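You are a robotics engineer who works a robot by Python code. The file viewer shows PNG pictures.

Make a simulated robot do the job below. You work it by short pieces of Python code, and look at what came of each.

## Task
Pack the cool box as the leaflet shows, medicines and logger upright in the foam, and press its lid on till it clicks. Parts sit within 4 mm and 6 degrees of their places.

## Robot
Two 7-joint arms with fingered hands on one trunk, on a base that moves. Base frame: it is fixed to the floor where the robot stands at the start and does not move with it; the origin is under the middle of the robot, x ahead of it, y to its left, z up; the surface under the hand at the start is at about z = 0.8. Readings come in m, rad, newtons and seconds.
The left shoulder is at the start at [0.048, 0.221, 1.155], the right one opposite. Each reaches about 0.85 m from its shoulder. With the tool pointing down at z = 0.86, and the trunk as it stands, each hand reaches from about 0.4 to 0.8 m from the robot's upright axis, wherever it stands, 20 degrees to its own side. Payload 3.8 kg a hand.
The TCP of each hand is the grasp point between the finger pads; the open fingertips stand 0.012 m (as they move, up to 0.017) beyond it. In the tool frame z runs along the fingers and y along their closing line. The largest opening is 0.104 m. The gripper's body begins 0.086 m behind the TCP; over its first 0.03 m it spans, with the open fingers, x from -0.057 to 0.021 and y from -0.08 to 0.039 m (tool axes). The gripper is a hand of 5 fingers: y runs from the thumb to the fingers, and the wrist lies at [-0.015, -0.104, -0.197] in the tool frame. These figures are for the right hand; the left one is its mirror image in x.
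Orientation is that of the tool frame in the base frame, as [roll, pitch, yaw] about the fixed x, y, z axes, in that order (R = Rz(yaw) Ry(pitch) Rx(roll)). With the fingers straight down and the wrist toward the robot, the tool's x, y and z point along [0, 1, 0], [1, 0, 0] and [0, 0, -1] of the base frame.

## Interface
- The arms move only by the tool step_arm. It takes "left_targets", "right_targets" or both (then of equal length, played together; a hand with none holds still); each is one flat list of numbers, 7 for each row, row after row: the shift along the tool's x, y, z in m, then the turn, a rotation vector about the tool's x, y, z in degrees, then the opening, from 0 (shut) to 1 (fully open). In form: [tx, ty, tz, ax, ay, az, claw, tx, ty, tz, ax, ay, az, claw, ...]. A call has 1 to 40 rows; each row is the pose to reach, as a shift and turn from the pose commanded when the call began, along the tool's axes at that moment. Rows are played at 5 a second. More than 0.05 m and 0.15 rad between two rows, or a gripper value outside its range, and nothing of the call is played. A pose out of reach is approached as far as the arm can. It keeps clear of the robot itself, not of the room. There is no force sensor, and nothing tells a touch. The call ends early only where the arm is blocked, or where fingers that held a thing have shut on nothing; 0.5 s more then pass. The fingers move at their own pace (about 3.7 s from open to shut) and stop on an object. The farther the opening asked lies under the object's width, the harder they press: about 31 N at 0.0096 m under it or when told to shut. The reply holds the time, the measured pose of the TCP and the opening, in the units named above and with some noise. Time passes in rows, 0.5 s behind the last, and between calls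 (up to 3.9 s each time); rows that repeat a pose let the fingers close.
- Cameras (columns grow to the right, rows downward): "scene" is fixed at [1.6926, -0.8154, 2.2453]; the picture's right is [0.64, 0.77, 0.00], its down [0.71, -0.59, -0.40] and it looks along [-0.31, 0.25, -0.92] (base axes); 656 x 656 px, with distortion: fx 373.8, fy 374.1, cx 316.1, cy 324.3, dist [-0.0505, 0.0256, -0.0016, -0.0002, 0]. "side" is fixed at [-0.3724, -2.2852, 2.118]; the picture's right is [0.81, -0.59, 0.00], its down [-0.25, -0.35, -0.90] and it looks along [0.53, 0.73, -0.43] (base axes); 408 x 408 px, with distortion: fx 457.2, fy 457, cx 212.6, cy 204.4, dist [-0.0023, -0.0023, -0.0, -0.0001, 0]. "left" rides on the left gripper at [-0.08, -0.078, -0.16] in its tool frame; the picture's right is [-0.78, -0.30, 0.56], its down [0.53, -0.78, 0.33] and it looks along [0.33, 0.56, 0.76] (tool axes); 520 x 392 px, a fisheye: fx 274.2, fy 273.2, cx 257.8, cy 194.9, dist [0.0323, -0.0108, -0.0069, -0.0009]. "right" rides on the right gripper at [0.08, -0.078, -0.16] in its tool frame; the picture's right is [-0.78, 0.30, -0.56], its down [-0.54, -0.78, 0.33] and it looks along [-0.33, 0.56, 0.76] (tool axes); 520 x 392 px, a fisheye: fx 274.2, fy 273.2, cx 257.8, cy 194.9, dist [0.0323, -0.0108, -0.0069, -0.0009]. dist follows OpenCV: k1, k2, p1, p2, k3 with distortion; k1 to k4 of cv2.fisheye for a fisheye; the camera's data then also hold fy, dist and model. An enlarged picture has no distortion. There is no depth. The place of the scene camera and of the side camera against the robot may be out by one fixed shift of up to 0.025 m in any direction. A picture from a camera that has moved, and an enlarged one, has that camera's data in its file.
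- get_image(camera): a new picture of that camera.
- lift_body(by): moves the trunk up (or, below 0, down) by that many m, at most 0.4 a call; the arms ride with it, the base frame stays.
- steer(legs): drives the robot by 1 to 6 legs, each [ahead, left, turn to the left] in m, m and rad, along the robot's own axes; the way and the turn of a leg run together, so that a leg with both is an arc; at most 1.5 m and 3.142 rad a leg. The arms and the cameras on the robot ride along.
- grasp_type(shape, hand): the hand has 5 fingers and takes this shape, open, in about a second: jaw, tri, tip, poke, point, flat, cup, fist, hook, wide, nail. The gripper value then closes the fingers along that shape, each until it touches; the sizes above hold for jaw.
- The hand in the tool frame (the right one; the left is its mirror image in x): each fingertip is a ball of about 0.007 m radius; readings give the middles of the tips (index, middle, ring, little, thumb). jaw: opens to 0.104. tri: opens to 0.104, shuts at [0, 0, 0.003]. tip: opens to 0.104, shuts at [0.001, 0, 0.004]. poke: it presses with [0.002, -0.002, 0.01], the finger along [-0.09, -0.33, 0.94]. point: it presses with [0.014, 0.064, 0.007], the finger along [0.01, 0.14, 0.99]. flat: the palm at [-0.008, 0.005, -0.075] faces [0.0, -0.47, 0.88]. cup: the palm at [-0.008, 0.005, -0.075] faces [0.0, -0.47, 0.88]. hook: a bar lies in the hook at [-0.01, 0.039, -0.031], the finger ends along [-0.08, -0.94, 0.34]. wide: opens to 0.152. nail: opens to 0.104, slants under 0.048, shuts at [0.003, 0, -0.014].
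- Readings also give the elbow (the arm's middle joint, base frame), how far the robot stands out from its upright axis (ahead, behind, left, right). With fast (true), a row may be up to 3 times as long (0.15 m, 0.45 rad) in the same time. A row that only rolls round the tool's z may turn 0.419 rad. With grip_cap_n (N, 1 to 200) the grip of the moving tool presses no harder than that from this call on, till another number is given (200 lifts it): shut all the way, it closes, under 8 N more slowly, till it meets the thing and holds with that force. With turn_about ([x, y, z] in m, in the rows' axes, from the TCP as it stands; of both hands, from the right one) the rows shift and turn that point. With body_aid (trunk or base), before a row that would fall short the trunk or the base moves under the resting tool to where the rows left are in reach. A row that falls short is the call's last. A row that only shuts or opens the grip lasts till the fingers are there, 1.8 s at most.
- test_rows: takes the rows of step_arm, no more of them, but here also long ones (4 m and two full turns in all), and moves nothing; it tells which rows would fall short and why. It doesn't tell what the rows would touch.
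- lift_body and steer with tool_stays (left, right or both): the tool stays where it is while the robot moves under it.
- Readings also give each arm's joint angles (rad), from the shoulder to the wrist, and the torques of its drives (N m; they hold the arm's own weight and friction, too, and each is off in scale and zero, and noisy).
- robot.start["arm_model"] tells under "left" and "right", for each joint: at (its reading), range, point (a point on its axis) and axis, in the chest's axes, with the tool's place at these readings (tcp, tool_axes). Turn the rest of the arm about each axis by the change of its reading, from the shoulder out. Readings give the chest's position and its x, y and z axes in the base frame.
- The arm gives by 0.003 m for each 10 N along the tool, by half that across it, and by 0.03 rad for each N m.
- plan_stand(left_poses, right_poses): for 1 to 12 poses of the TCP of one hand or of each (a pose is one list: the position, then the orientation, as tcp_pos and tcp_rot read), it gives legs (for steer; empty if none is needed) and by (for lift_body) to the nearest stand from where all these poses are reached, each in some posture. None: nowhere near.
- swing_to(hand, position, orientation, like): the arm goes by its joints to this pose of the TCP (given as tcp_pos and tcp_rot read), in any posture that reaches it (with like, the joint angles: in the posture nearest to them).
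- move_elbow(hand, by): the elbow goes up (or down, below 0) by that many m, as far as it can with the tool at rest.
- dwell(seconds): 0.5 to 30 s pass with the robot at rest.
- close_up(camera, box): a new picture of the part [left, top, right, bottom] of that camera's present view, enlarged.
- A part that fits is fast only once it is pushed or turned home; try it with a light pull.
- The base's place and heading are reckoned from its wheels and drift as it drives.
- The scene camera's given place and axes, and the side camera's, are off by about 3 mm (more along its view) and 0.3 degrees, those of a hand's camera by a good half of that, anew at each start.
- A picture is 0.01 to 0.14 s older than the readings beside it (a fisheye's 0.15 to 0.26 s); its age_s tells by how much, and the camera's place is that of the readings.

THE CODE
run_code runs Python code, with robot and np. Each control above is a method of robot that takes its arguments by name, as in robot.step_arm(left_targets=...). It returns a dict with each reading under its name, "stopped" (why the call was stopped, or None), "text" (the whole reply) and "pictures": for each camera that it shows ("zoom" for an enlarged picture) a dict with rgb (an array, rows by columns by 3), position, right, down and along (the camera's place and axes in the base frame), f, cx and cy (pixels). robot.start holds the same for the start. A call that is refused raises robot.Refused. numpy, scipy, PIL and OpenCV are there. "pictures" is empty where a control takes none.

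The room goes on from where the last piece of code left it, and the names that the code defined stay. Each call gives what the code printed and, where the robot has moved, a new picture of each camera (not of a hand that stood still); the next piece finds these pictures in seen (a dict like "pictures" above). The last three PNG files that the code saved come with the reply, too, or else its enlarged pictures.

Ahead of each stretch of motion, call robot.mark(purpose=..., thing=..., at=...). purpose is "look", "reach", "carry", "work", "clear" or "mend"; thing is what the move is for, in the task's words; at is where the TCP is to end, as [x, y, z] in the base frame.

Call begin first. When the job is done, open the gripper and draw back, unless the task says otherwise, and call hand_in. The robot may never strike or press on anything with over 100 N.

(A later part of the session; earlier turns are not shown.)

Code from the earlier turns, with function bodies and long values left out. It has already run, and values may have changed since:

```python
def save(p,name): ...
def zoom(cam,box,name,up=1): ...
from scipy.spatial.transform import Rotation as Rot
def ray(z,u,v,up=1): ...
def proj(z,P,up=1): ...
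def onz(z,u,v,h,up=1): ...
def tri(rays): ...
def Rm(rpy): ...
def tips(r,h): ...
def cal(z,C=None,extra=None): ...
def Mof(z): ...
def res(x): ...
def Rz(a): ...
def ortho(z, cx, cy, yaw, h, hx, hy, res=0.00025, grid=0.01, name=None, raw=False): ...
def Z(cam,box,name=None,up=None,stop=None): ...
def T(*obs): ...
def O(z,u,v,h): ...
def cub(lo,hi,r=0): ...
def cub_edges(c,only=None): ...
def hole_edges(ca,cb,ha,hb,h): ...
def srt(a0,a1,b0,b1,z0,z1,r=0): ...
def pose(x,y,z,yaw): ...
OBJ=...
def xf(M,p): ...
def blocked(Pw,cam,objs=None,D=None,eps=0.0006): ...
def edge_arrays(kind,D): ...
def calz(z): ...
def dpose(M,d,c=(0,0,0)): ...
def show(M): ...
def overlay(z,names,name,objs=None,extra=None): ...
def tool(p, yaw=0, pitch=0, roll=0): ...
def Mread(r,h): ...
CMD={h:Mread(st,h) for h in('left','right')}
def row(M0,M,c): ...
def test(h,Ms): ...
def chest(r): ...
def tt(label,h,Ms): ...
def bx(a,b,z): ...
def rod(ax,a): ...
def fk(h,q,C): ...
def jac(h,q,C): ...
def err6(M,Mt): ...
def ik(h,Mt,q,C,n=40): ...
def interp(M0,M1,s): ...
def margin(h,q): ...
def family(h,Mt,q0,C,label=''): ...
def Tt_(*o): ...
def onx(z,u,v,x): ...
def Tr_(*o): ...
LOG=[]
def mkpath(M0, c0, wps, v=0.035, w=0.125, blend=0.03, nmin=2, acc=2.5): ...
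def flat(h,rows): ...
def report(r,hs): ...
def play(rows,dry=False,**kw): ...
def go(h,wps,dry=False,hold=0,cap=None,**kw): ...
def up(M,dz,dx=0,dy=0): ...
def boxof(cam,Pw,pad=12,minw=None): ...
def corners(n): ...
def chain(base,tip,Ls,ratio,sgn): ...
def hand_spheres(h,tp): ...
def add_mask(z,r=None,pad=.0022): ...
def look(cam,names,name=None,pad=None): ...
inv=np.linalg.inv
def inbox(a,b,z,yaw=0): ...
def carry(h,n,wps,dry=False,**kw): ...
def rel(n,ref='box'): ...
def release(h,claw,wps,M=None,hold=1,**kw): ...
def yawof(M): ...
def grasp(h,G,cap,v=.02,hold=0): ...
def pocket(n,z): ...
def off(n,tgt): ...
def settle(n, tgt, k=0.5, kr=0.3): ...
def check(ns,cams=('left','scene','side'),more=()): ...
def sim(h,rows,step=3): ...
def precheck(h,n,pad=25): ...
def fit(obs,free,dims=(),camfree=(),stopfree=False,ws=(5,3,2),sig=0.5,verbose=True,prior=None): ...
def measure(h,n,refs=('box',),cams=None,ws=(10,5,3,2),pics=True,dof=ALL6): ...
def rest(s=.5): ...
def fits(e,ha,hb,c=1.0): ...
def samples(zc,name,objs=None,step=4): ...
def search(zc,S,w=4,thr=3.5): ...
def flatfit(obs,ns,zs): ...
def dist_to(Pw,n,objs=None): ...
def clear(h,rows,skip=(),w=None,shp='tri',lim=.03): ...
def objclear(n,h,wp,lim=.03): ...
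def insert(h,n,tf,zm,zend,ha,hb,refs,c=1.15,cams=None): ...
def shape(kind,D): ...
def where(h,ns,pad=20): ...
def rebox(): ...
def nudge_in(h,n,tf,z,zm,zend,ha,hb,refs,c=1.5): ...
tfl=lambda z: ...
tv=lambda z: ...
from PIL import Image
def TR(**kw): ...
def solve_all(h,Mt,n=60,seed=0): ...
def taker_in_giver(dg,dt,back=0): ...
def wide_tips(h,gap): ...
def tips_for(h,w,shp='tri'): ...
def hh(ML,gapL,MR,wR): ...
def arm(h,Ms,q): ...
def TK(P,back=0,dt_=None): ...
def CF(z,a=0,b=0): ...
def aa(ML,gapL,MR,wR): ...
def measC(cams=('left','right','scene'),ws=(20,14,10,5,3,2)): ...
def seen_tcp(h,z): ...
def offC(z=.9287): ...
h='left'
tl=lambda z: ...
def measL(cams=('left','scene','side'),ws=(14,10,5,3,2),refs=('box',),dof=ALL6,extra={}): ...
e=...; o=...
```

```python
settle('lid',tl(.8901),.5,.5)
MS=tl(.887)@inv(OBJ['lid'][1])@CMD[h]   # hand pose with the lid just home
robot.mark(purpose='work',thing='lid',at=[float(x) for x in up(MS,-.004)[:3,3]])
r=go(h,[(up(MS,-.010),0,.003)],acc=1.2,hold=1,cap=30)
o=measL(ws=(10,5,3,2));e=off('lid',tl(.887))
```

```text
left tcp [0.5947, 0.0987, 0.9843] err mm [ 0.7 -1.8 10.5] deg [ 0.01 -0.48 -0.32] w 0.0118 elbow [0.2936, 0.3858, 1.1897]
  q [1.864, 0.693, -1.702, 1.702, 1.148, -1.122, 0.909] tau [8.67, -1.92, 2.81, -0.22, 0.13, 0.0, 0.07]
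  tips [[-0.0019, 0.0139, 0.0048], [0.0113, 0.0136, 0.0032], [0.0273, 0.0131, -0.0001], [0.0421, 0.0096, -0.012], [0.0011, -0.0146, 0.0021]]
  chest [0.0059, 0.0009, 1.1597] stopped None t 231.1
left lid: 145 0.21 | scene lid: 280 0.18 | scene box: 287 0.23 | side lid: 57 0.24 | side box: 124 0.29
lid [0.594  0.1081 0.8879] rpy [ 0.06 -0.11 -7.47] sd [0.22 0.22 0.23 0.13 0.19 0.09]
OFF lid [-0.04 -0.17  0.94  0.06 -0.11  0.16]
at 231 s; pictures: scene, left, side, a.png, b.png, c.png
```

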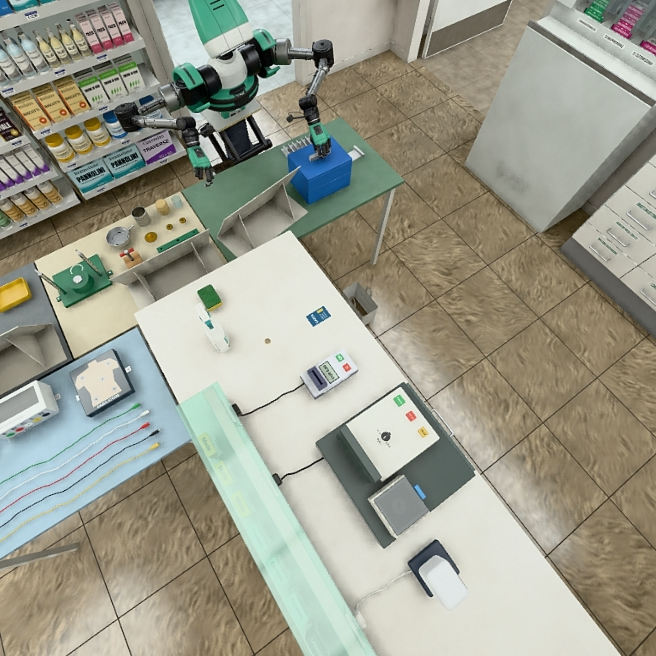

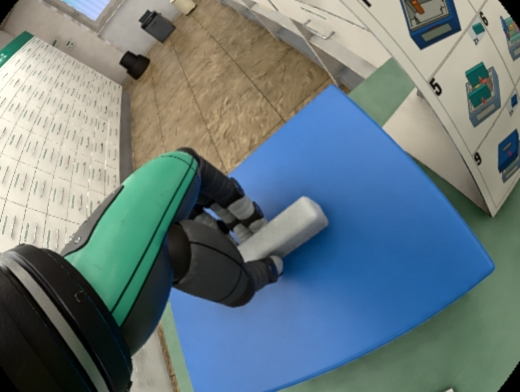

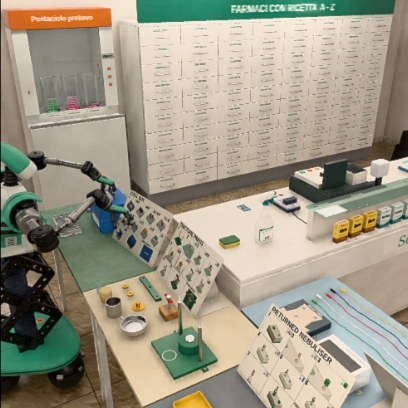

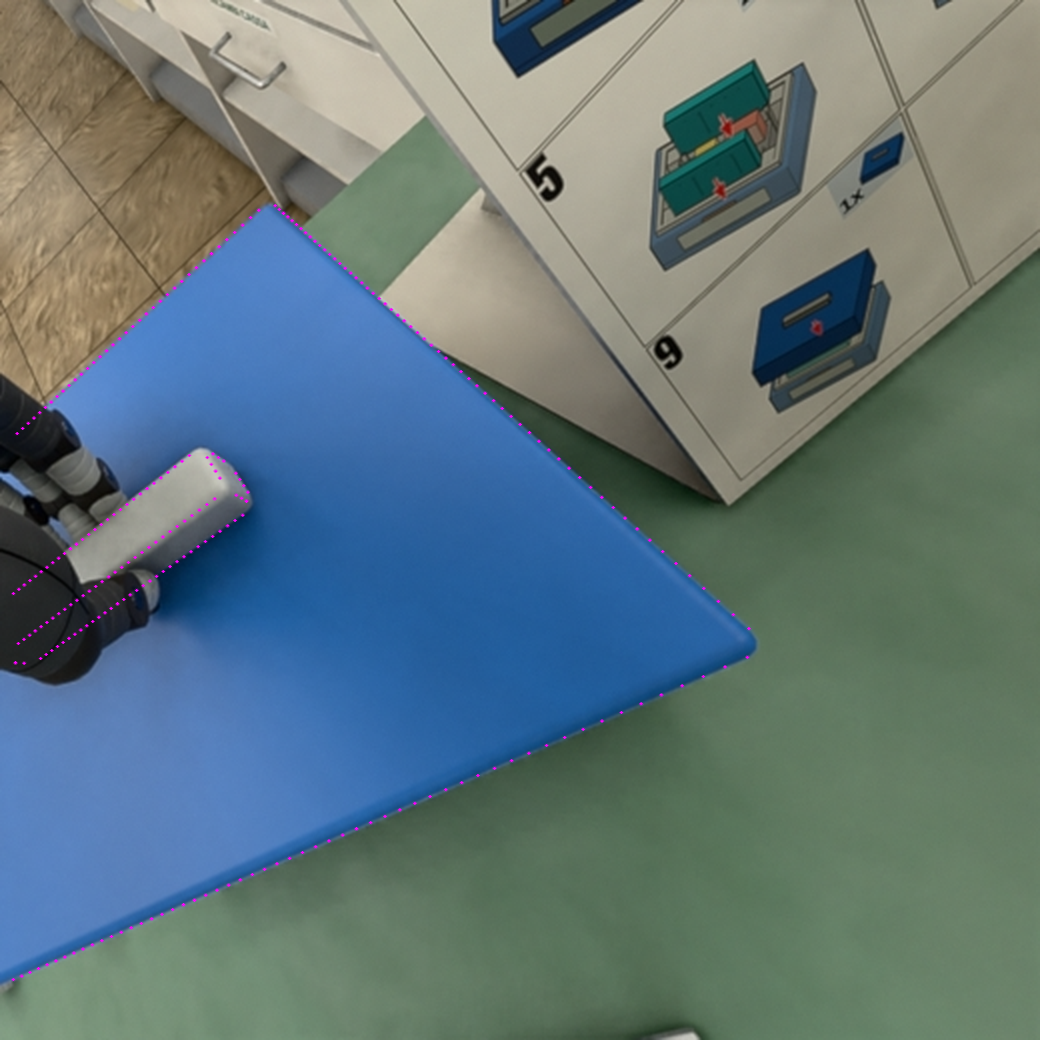

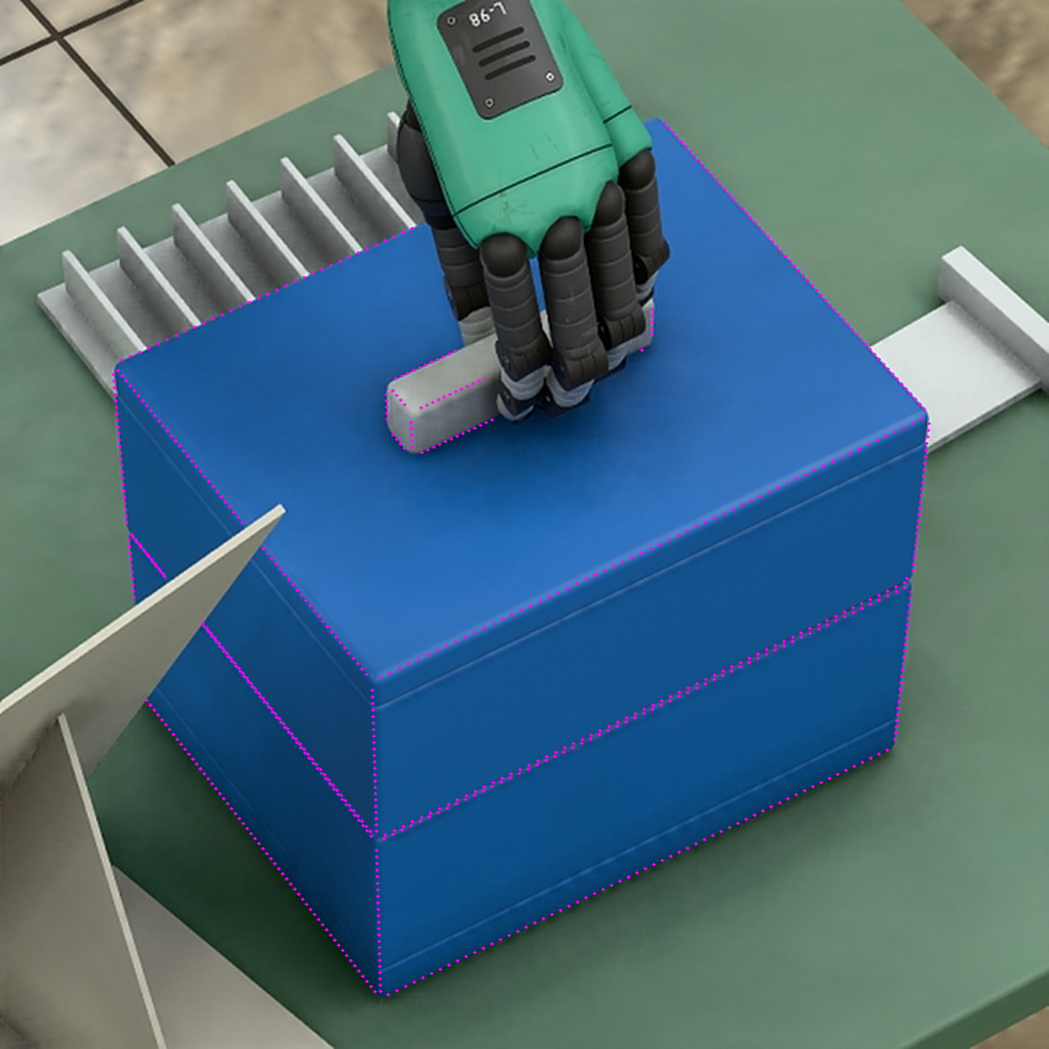

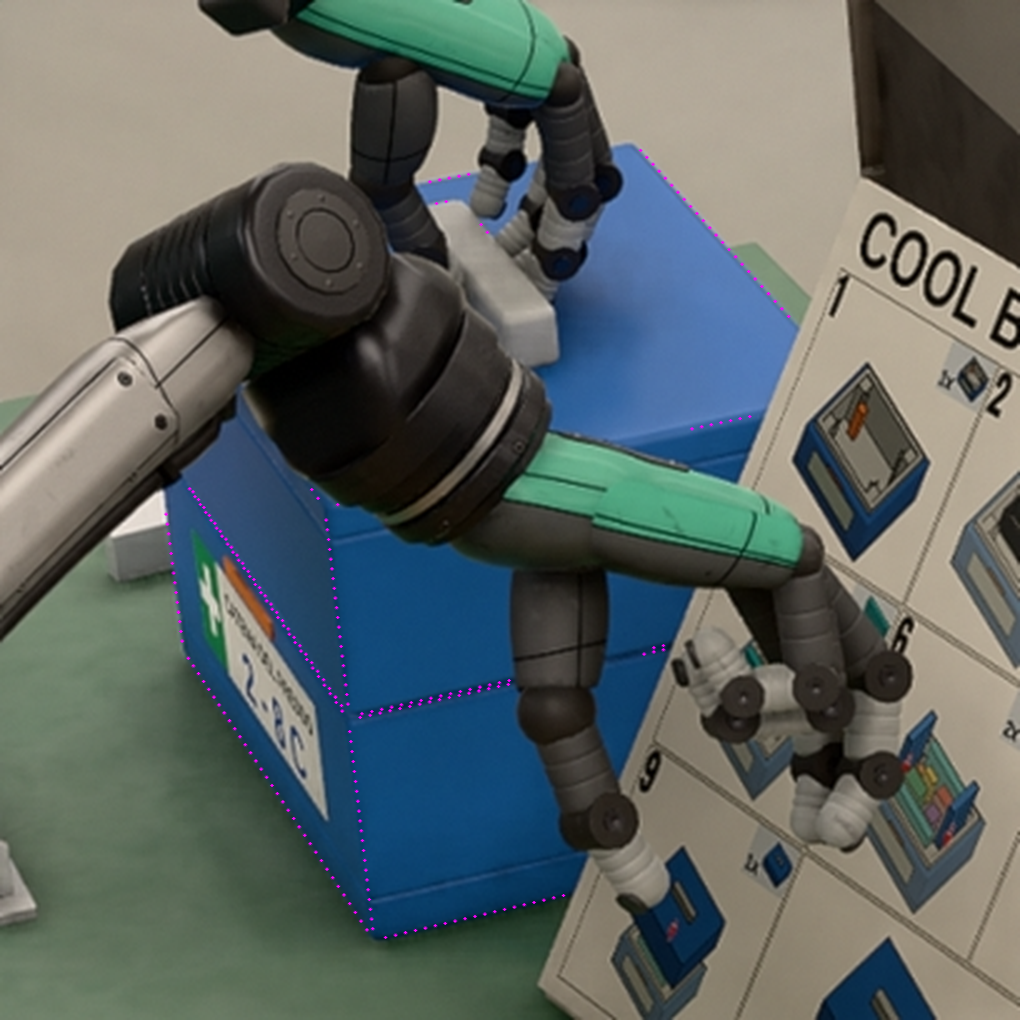

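```python
za=Z('scene',[296,165,356,205],'a.png')
r=go(h,[(up(MS,-.021),0,.004)],acc=1.2,hold=1)
o=measL(ws=(10,5,3,2));e=off('lid',tl(.887))
zb=Z('scene',[296,165,356,205],'b.png')
Image.fromarray(za['rgb']).resize((1040,1040),Image.LANCZOS).save('a.png')
Z('right',[0,0,45,45],'c.png');
```

```text
left tcp [0.594, 0.0997, 0.9845] err mm [ 0.  -0.8 21.7] deg [-0.21 -0.96 -0.18] w 0.012 elbow [0.2856, 0.3853, 1.189]
  q [1.857, 0.696, -1.7, 1.702, 1.133, -1.117, 0.916] tau [0.7, -3.19, -2.41, 1.5, 1.77, -0.25, 0.09]
  tips [[-0.0051, 0.0146, 0.004], [0.0113, 0.0136, 0.0032], [0.0273, 0.0131, -0.0001], [0.0434, 0.0093, -0.0124], [-0.0006, -0.015, 0.0026]]
  chest [0.0047, 0.0001, 1.1593] stopped None t 232.1
left lid: 144 0.23 | scene lid: 281 0.23 | scene box: 290 0.26 | side lid: 56 0.19 | side box: 122 0.20
lid [0.5941 0.1085 0.8871] rpy [-0.1  -0.3  -7.46] sd [0.22 0.22 0.23 0.13 0.19 0.09]
OFF lid [-0.02  0.25  0.13 -0.1  -0.3   0.17]
at 232 s; pictures: scene, side, b.png, a.png, c.png
```

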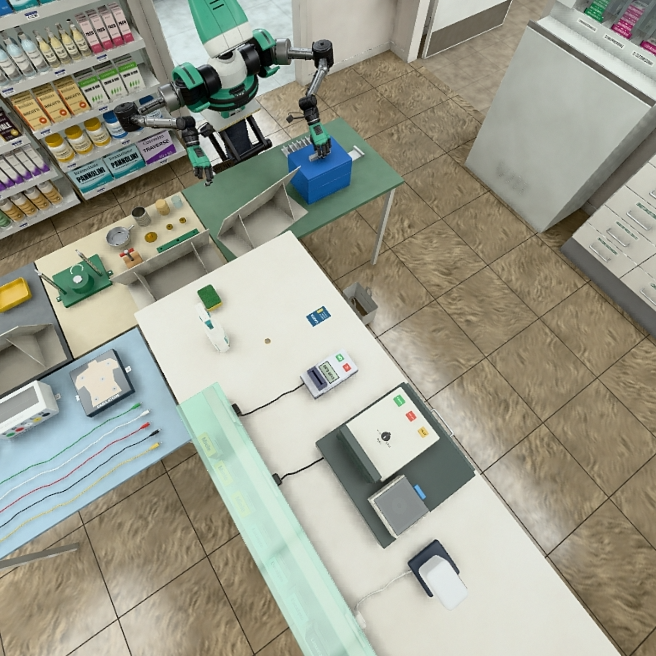

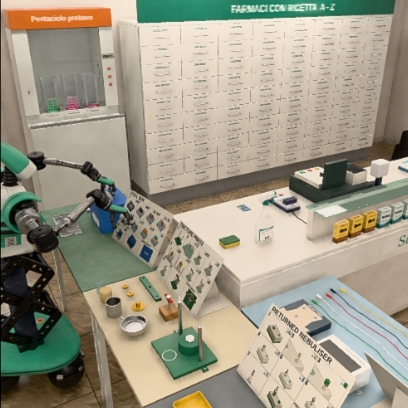

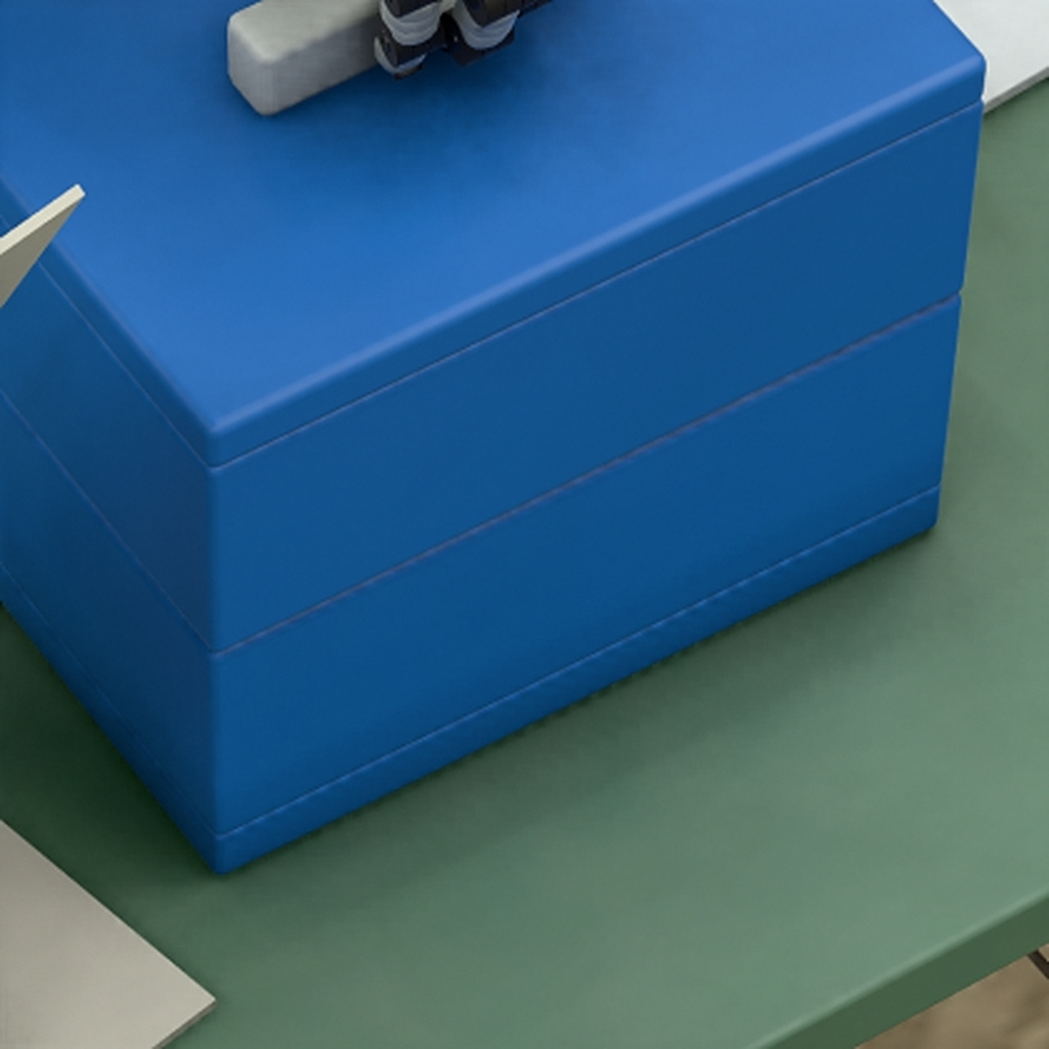

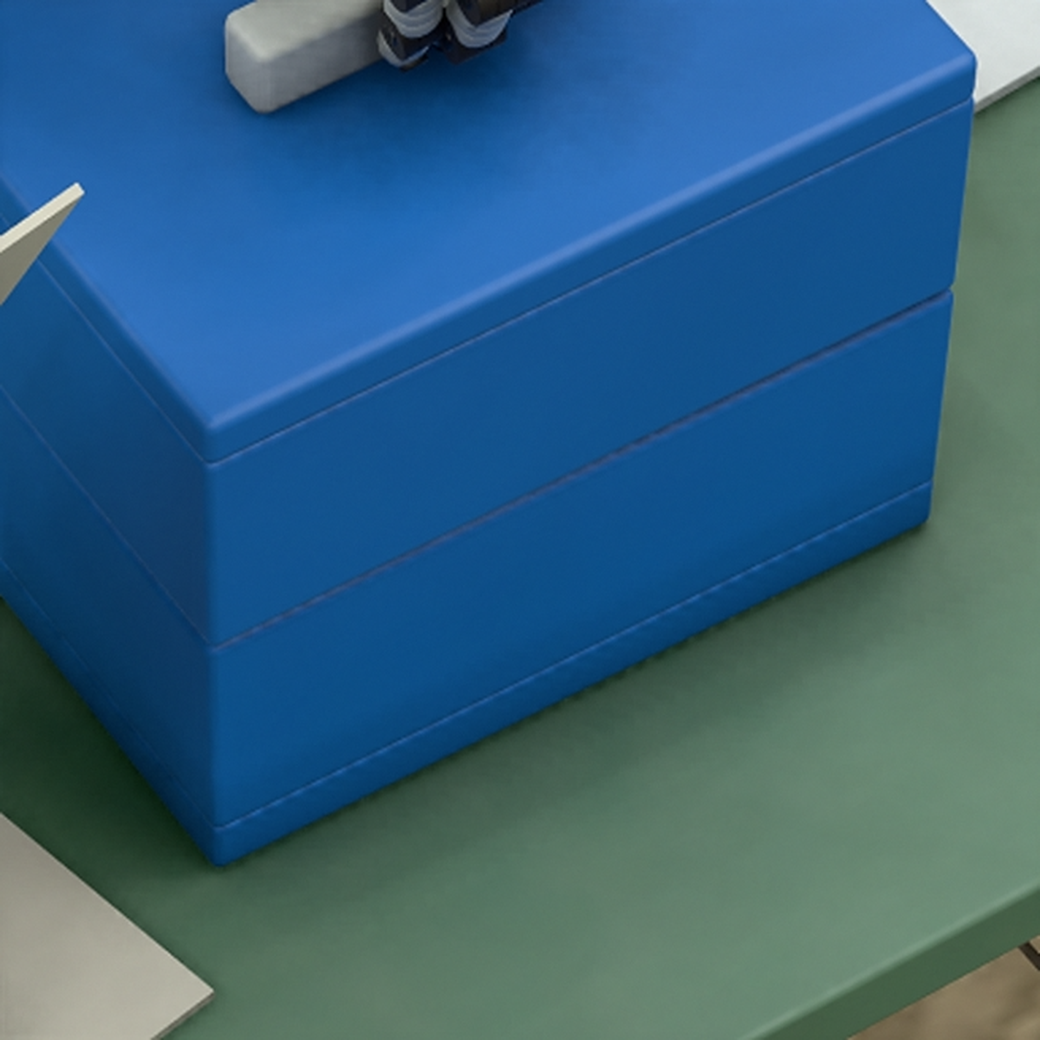

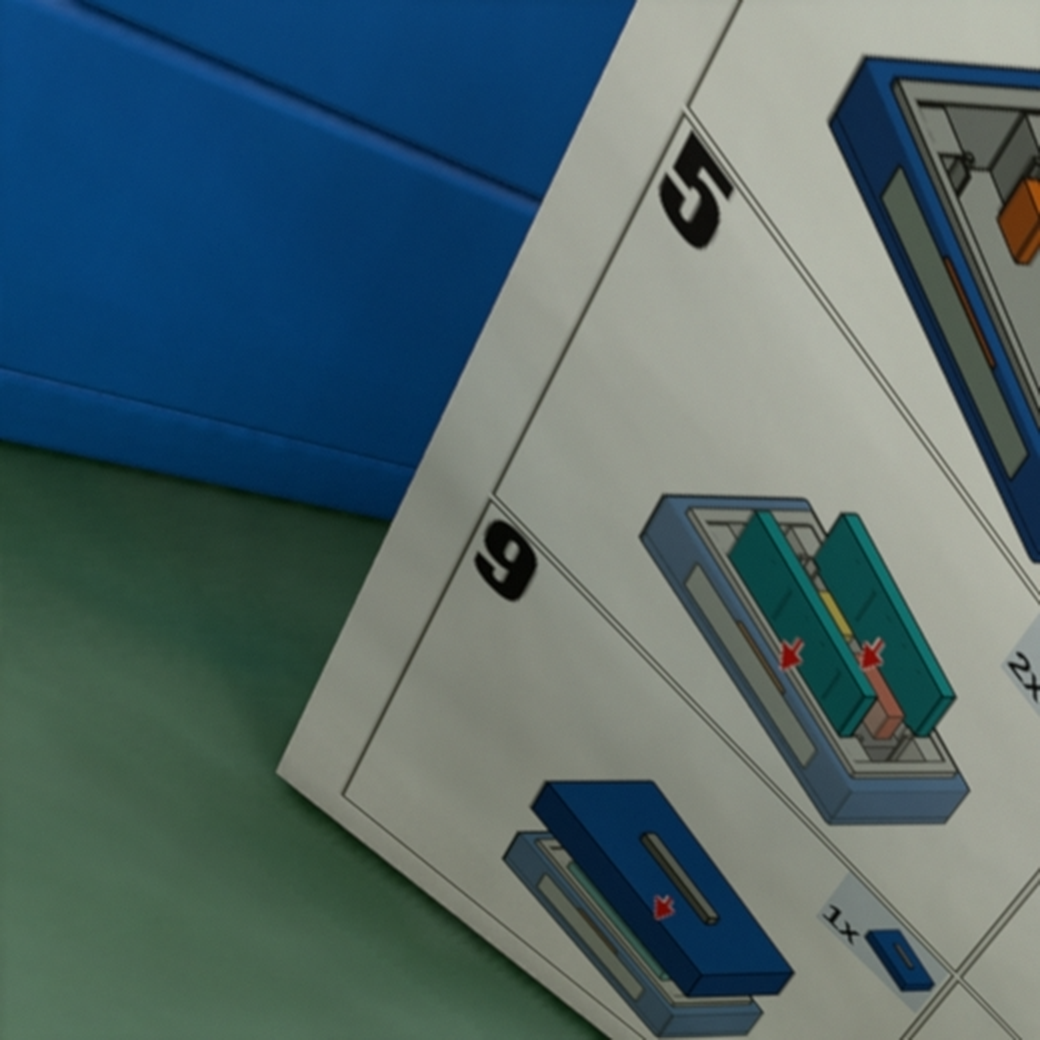

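```python
robot.mark(purpose='work',thing='lid',at=[float(x) for x in up(MS,.004)[:3,3]])
r=go(h,[(up(MS,-.003),0,.007),(up(MS,.0042),0,.0025)],acc=1.2,hold=1)
o=measL(ws=(10,5,3,2));e=off('lid',tl(.887))
zc=Z('scene',[296,165,356,205],'b.png');Z('right',[0,0,45,45],'c.png');
```

```text
left tcp [0.5947, 0.0995, 0.9882] err mm [ 0.7 -1.   0.2] deg [ 0.03 -0.07 -0.19] w 0.0112 elbow [0.2888, 0.3866, 1.1957]
  q [1.878, 0.693, -1.703, 1.7, 1.168, -1.133, 0.902] tau [18.31, 0.05, 9.1, -0.82, -0.91, 0.6, 0.11]
  tips [[-0.0047, 0.0147, 0.0041], [0.0115, 0.0142, 0.0042], [0.0273, 0.0131, -0.0001], [0.0434, 0.0093, -0.0124], [0.0001, -0.0139, 0.0027]]
  chest [0.0088, -0.001, 1.1619] stopped None t 234.2
left lid: 145 0.27 | scene lid: 297 0.28 | scene box: 274 0.23 | side lid: 79 0.14 | side box: 120 0.21
lid [0.5939 0.1079 0.8924] rpy [ 0.4   0.09 -7.17] sd [0.21 0.21 0.22 0.1  0.13 0.09]
OFF lid [-0.13 -0.42  5.44  0.4   0.09  0.46]
at 234 s; pictures: scene, right, left, side, a.png, b.png, c.png
```

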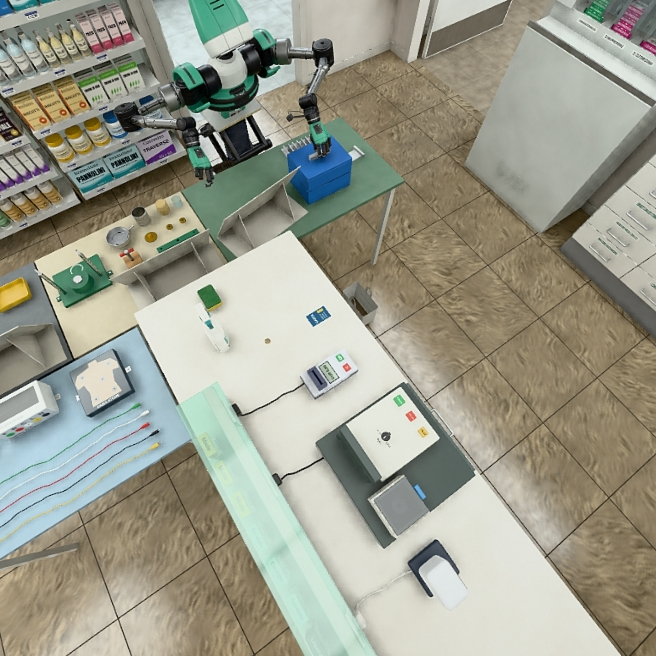

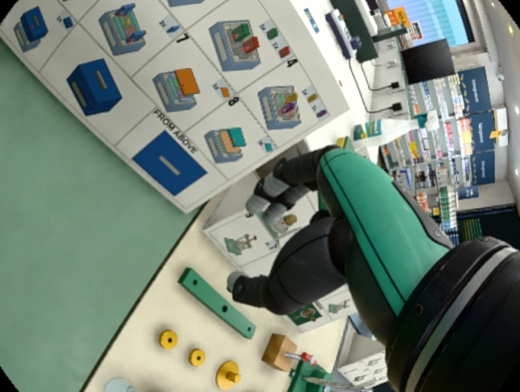

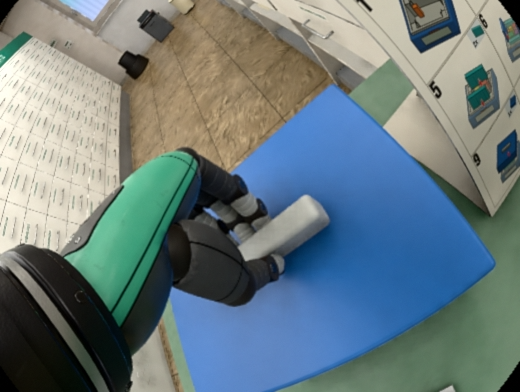

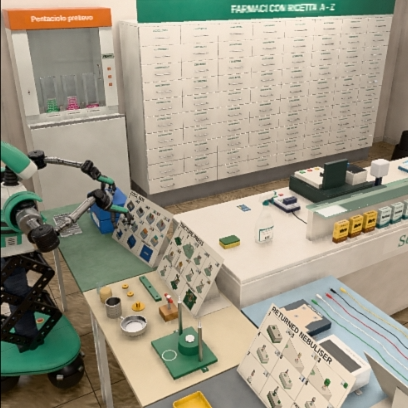

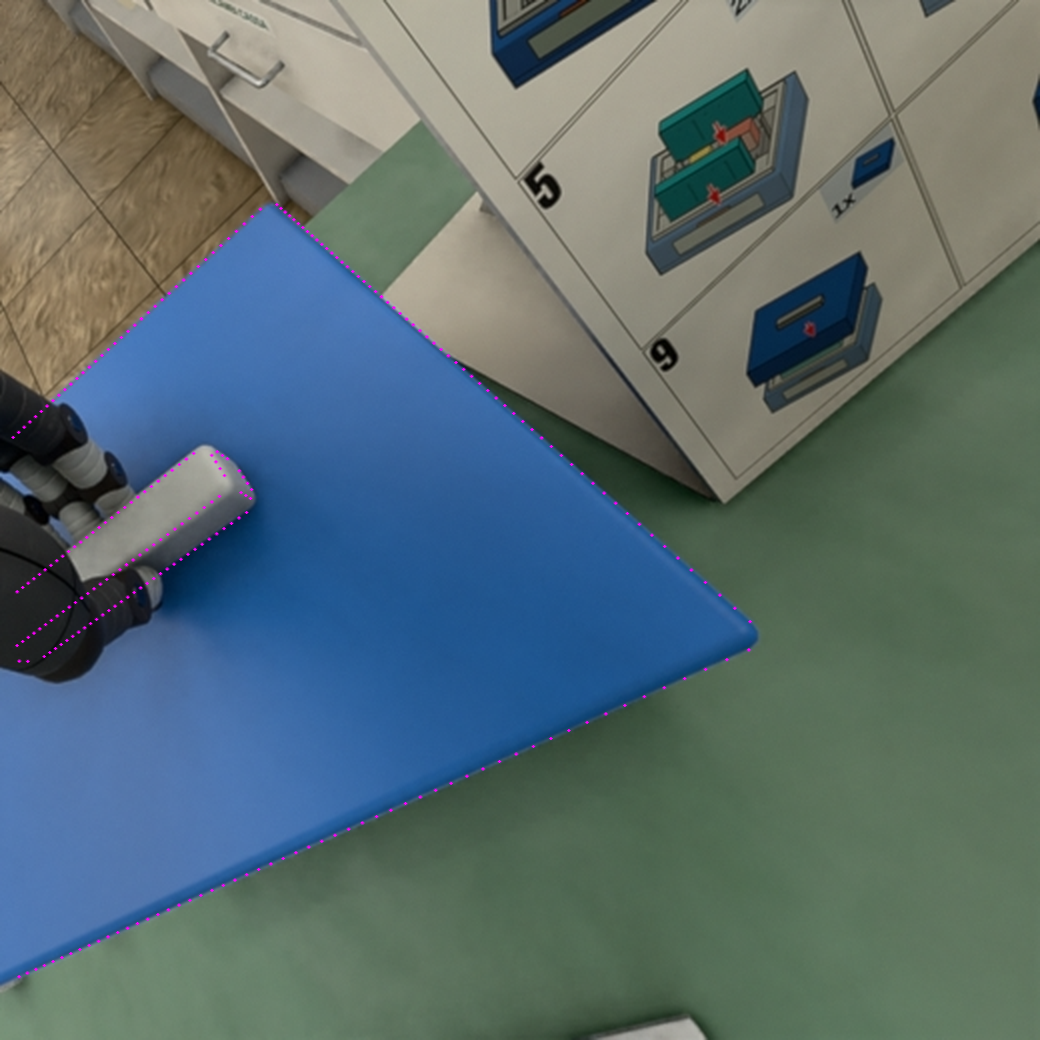

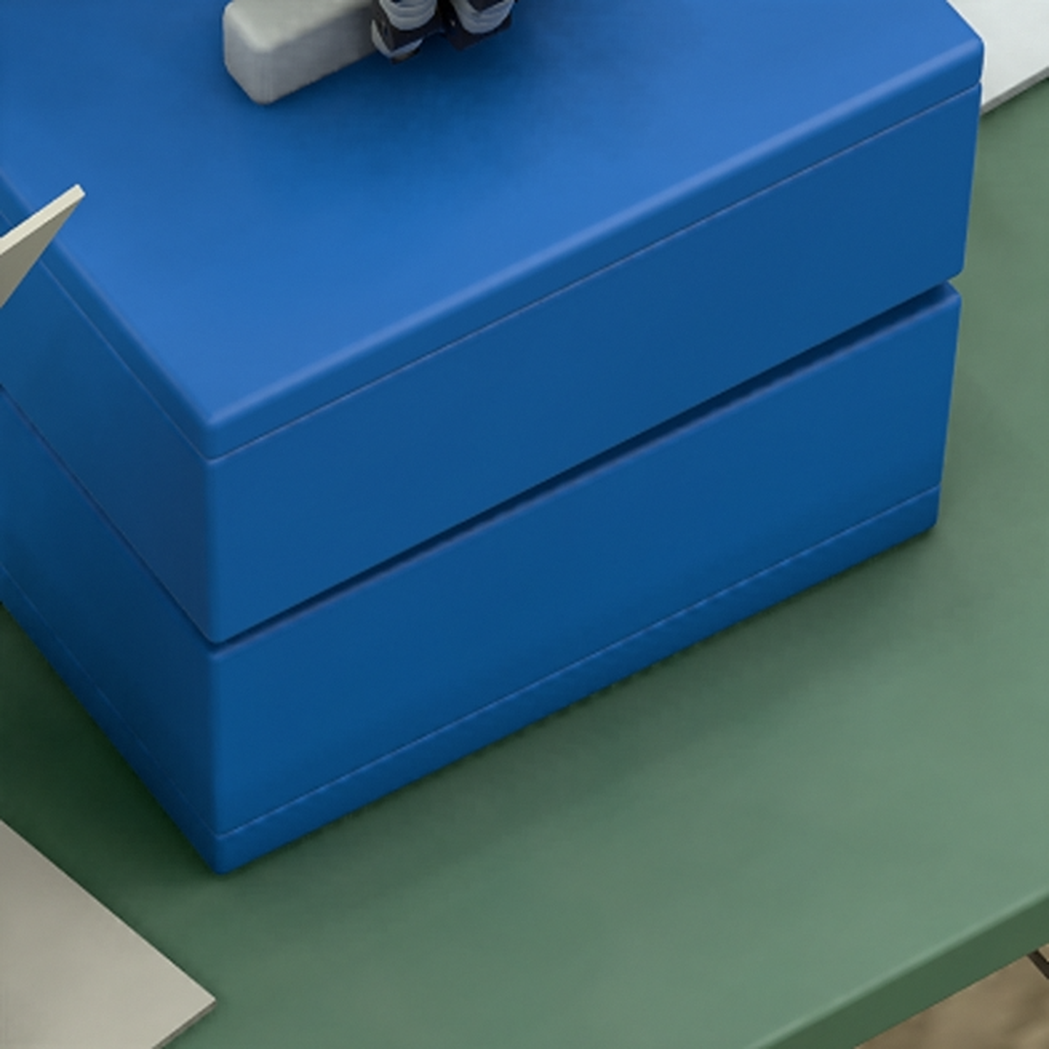

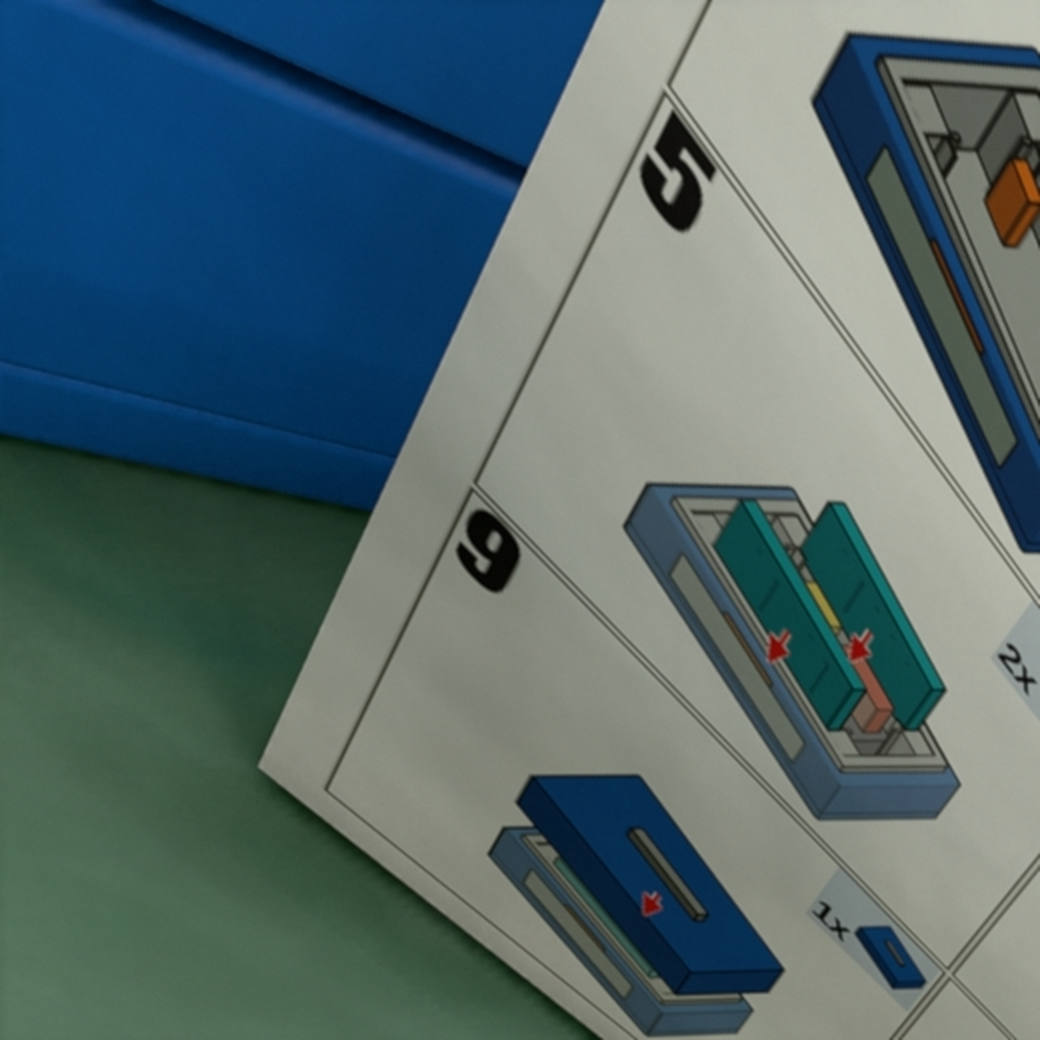

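```python
robot.mark(purpose='mend',thing='lid',at=[float(x) for x in up(MS,.015)[:3,3]])
settle('lid',tl(.8924),.5,.5);OBJ['lid'][1]=OBJ['lid'][1]@pose(0,0,0,.5)
r=carry(h,'lid',[(tl(.909),.005)],acc=1.5,hold=1,cap=17)
o=measL(ws=(14,10,5,3,2));e=off('lid',tl(.909))
for s,cm,rr in LOG[-6:]:
    Cc=chest(rr);print(s,Cc[:3,3].round(4),Rot.from_matrix(Cc[:3,:3]).as_rotvec().round(4),np.round(rr['left_torques'] if 'left_torques' in rr else 0,2))
```

```text
left tcp [0.5949, 0.0997, 1.0046] err mm [ 0.9 -1.3  0. ] deg [0.08 0.03 0.09] w 0.0122 elbow [0.2862, 0.3837, 1.2]
  q [1.894, 0.695, -1.681, 1.693, 1.197, -1.152, 0.873] tau [17.61, -1.11, 9.16, -1.29, -0.84, 0.68, 0.04]
  tips [[-0.0047, 0.0147, 0.0041], [0.0115, 0.0142, 0.0042], [0.028, 0.0132, -0.0005], [0.0431, 0.0101, -0.0112], [-0.0005, -0.015, 0.0028]]
  chest [0.0087, -0.001, 1.1619] stopped None t 235.8
left lid: 145 0.21 | scene lid: 336 0.37 | scene box: 343 0.51 | side lid: 56 0.57 | side box: 168 0.40
lid [0.5948 0.1066 0.9087] rpy [-0.58 -0.29 -6.01] sd [0.27 0.23 0.24 0.11 0.15 0.1 ]
OFF lid [ 0.94 -1.56 -0.28 -0.58 -0.29  1.62]
94 [0.0097 0.     1.1599] [0.     0.1335 0.    ] 0
95 [ 0.0098 -0.0001  1.1599] [ 0.0001  0.1336 -0.    ] 0
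96 [0.0059 0.0009 1.1597] [0.0001 0.1314 0.0001] 0
97 [0.0047 0.0001 1.1593] [-0.0003  0.1294 -0.    ] 0
98 [ 0.0088 -0.001   1.1619] [-0.      0.1319 -0.0001] 0
99 [ 0.0087 -0.001   1.1619] [0.     0.1318 0.    ] 0
at 236 s; pictures: scene, left, side, a.png, b.png, c.png
```

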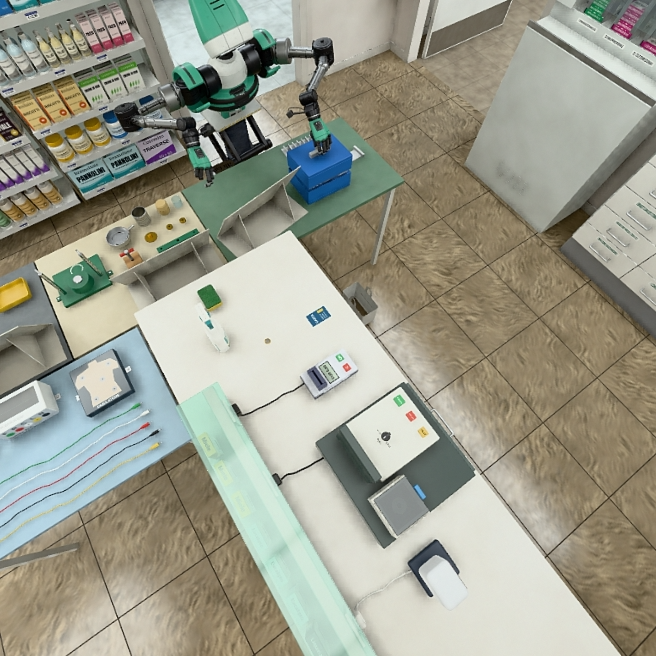

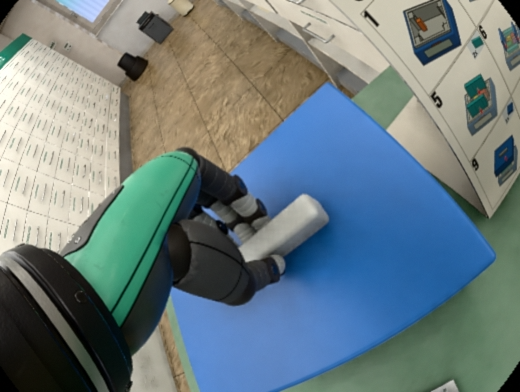

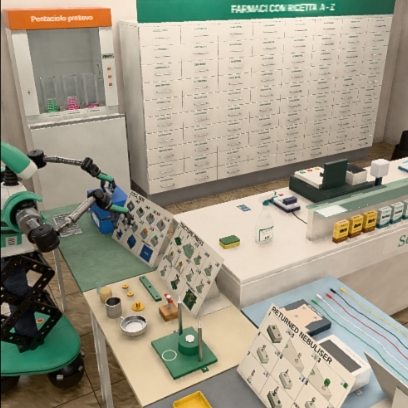

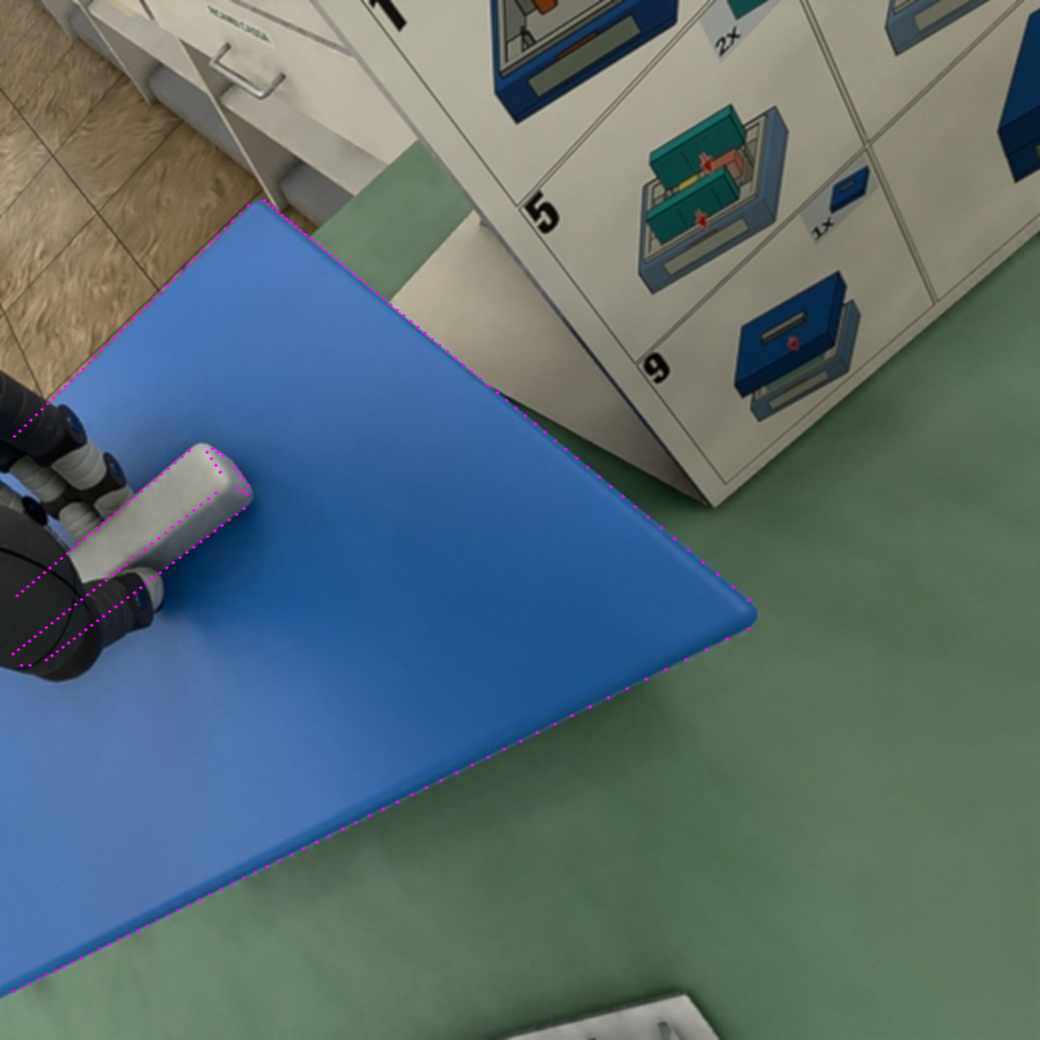

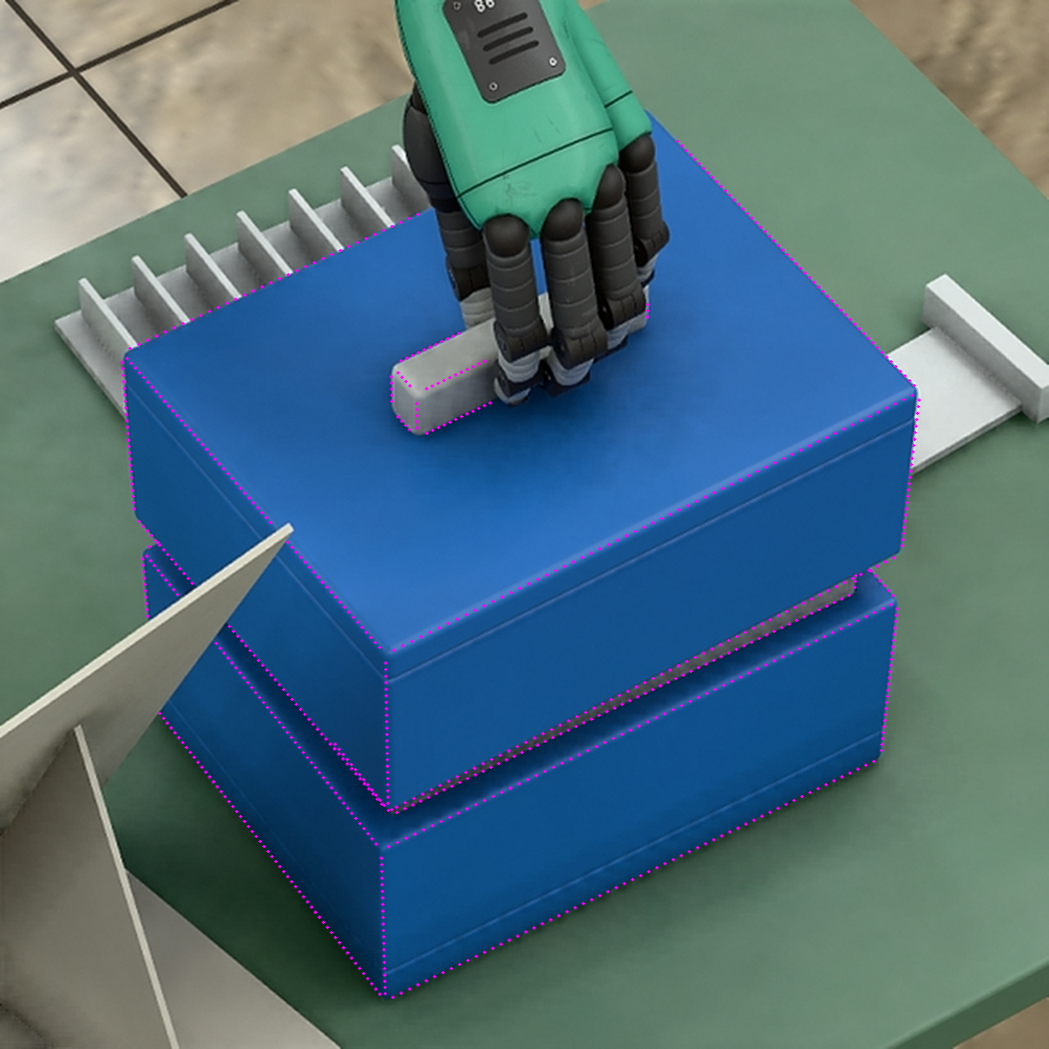

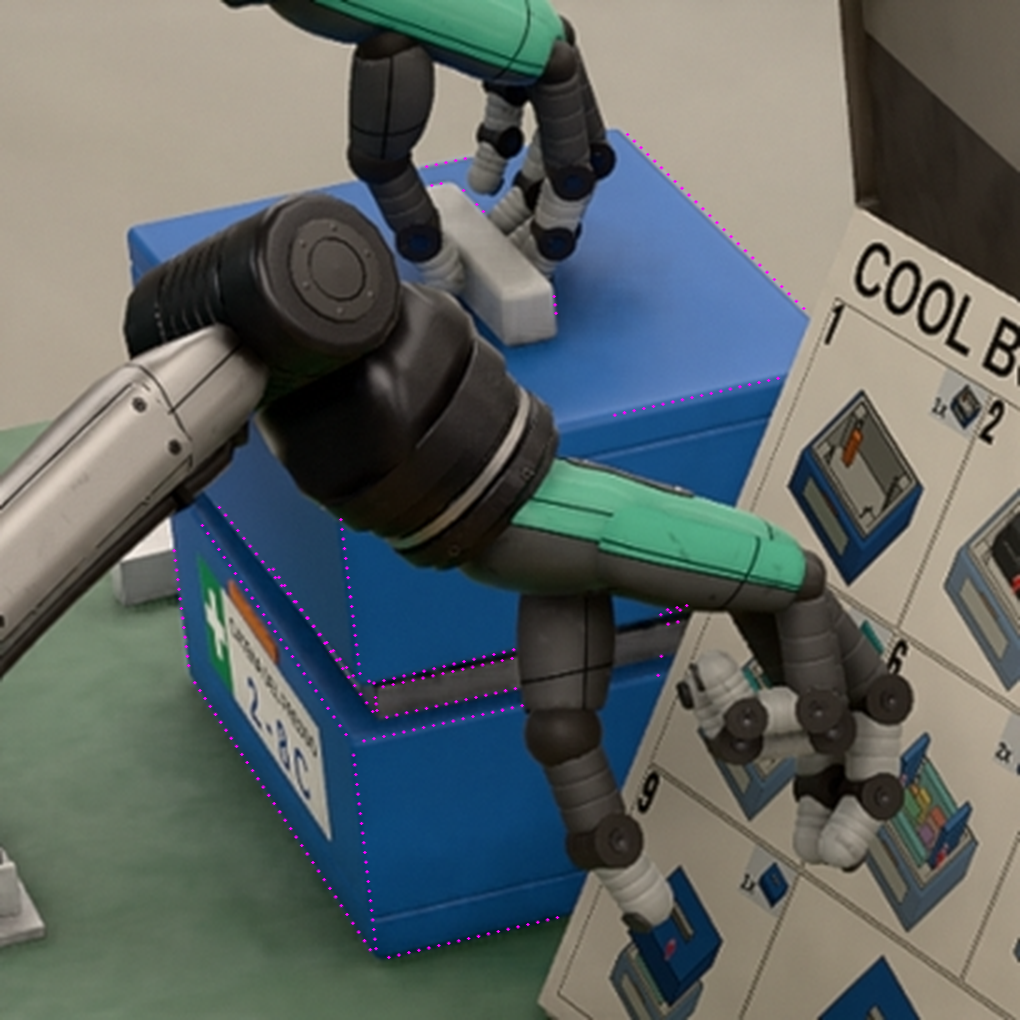

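```python
settle('lid',tl(.909),.7,.75)
r=carry(h,'lid',[(tl(.9018),.004)],acc=1.3,hold=1)
o=measL(ws=(10,5,3,2));e=off('lid',tl(.9018))
assert np.abs(e[:2]).max()<2.2 and np.abs(e[3:]).max()<2
settle('lid',tl(.9018),.7,.6)
r=carry(h,'lid',[(tl(.8995),.002),(tl(.8905),.004)],acc=1.2,hold=1)
o=measL(ws=(10,5,3,2));e=off('lid',tl(.8905))
```

```text
left tcp [0.5962, 0.0999, 0.9981] err mm [ 2.6 -1.5  0.5] deg [-0.08 -0.32  0.15] w 0.0114 elbow [0.2854, 0.3855, 1.1958]
  q [1.881, 0.698, -1.686, 1.696, 1.187, -1.134, 0.857] tau [17.87, -1.14, 9.29, -1.22, -0.92, 0.67, 0.03]
  tips [[-0.0047, 0.0147, 0.0041], [0.0115, 0.0142, 0.0042], [0.028, 0.0132, -0.0005], [0.0431, 0.0101, -0.0112], [0.001, -0.0148, 0.0038]]
  chest [0.0086, -0.001, 1.1619] stopped None t 237.0
left lid: 146 0.28 | scene lid: 326 0.27 | scene box: 275 0.28 | side lid: 49 0.72 | side box: 133 0.43
lid [0.5959 0.1074 0.9015] rpy [-0.14 -0.77 -7.6 ] sd [0.36 0.3  0.33 0.11 0.13 0.1 ]
OFF lid [ 1.95 -0.62 -0.33 -0.14 -0.77  0.03]
left tcp [0.5919, 0.1013, 0.9859] err mm [-1.1 -0.5 -0.8] deg [ 0.18 -0.32  0.25] w 0.0115 elbow [0.2864, 0.3866, 1.1918]
  q [1.864, 0.698, -1.693, 1.696, 1.173, -1.127, 0.862] tau [18.43, -0.21, 9.29, -0.65, -0.89, 0.57, 0.04]
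  tips [[-0.0047, 0.0147, 0.0041], [0.0115, 0.0142, 0.0042], [0.0269, 0.0127, 0.0002], [0.0431, 0.0101, -0.0112], [0.001, -0.0148, 0.0038]]
  chest [0.0086, -0.001, 1.1619] stopped None t 238.5
left lid: 145 0.19 | scene lid: 286 0.27 | scene box: 275 0.27 | side lid: 53 0.39 | side box: 120 0.16
lid [0.5941 0.1089 0.8894] rpy [-0.35 -0.39 -7.65] sd [0.34 0.3  0.3  0.1  0.14 0.1 ]
OFF lid [-0.05  0.55 -1.12 -0.35 -0.39 -0.02]
at 239 s; pictures: scene, left, side, a.png, b.png, c.png
```

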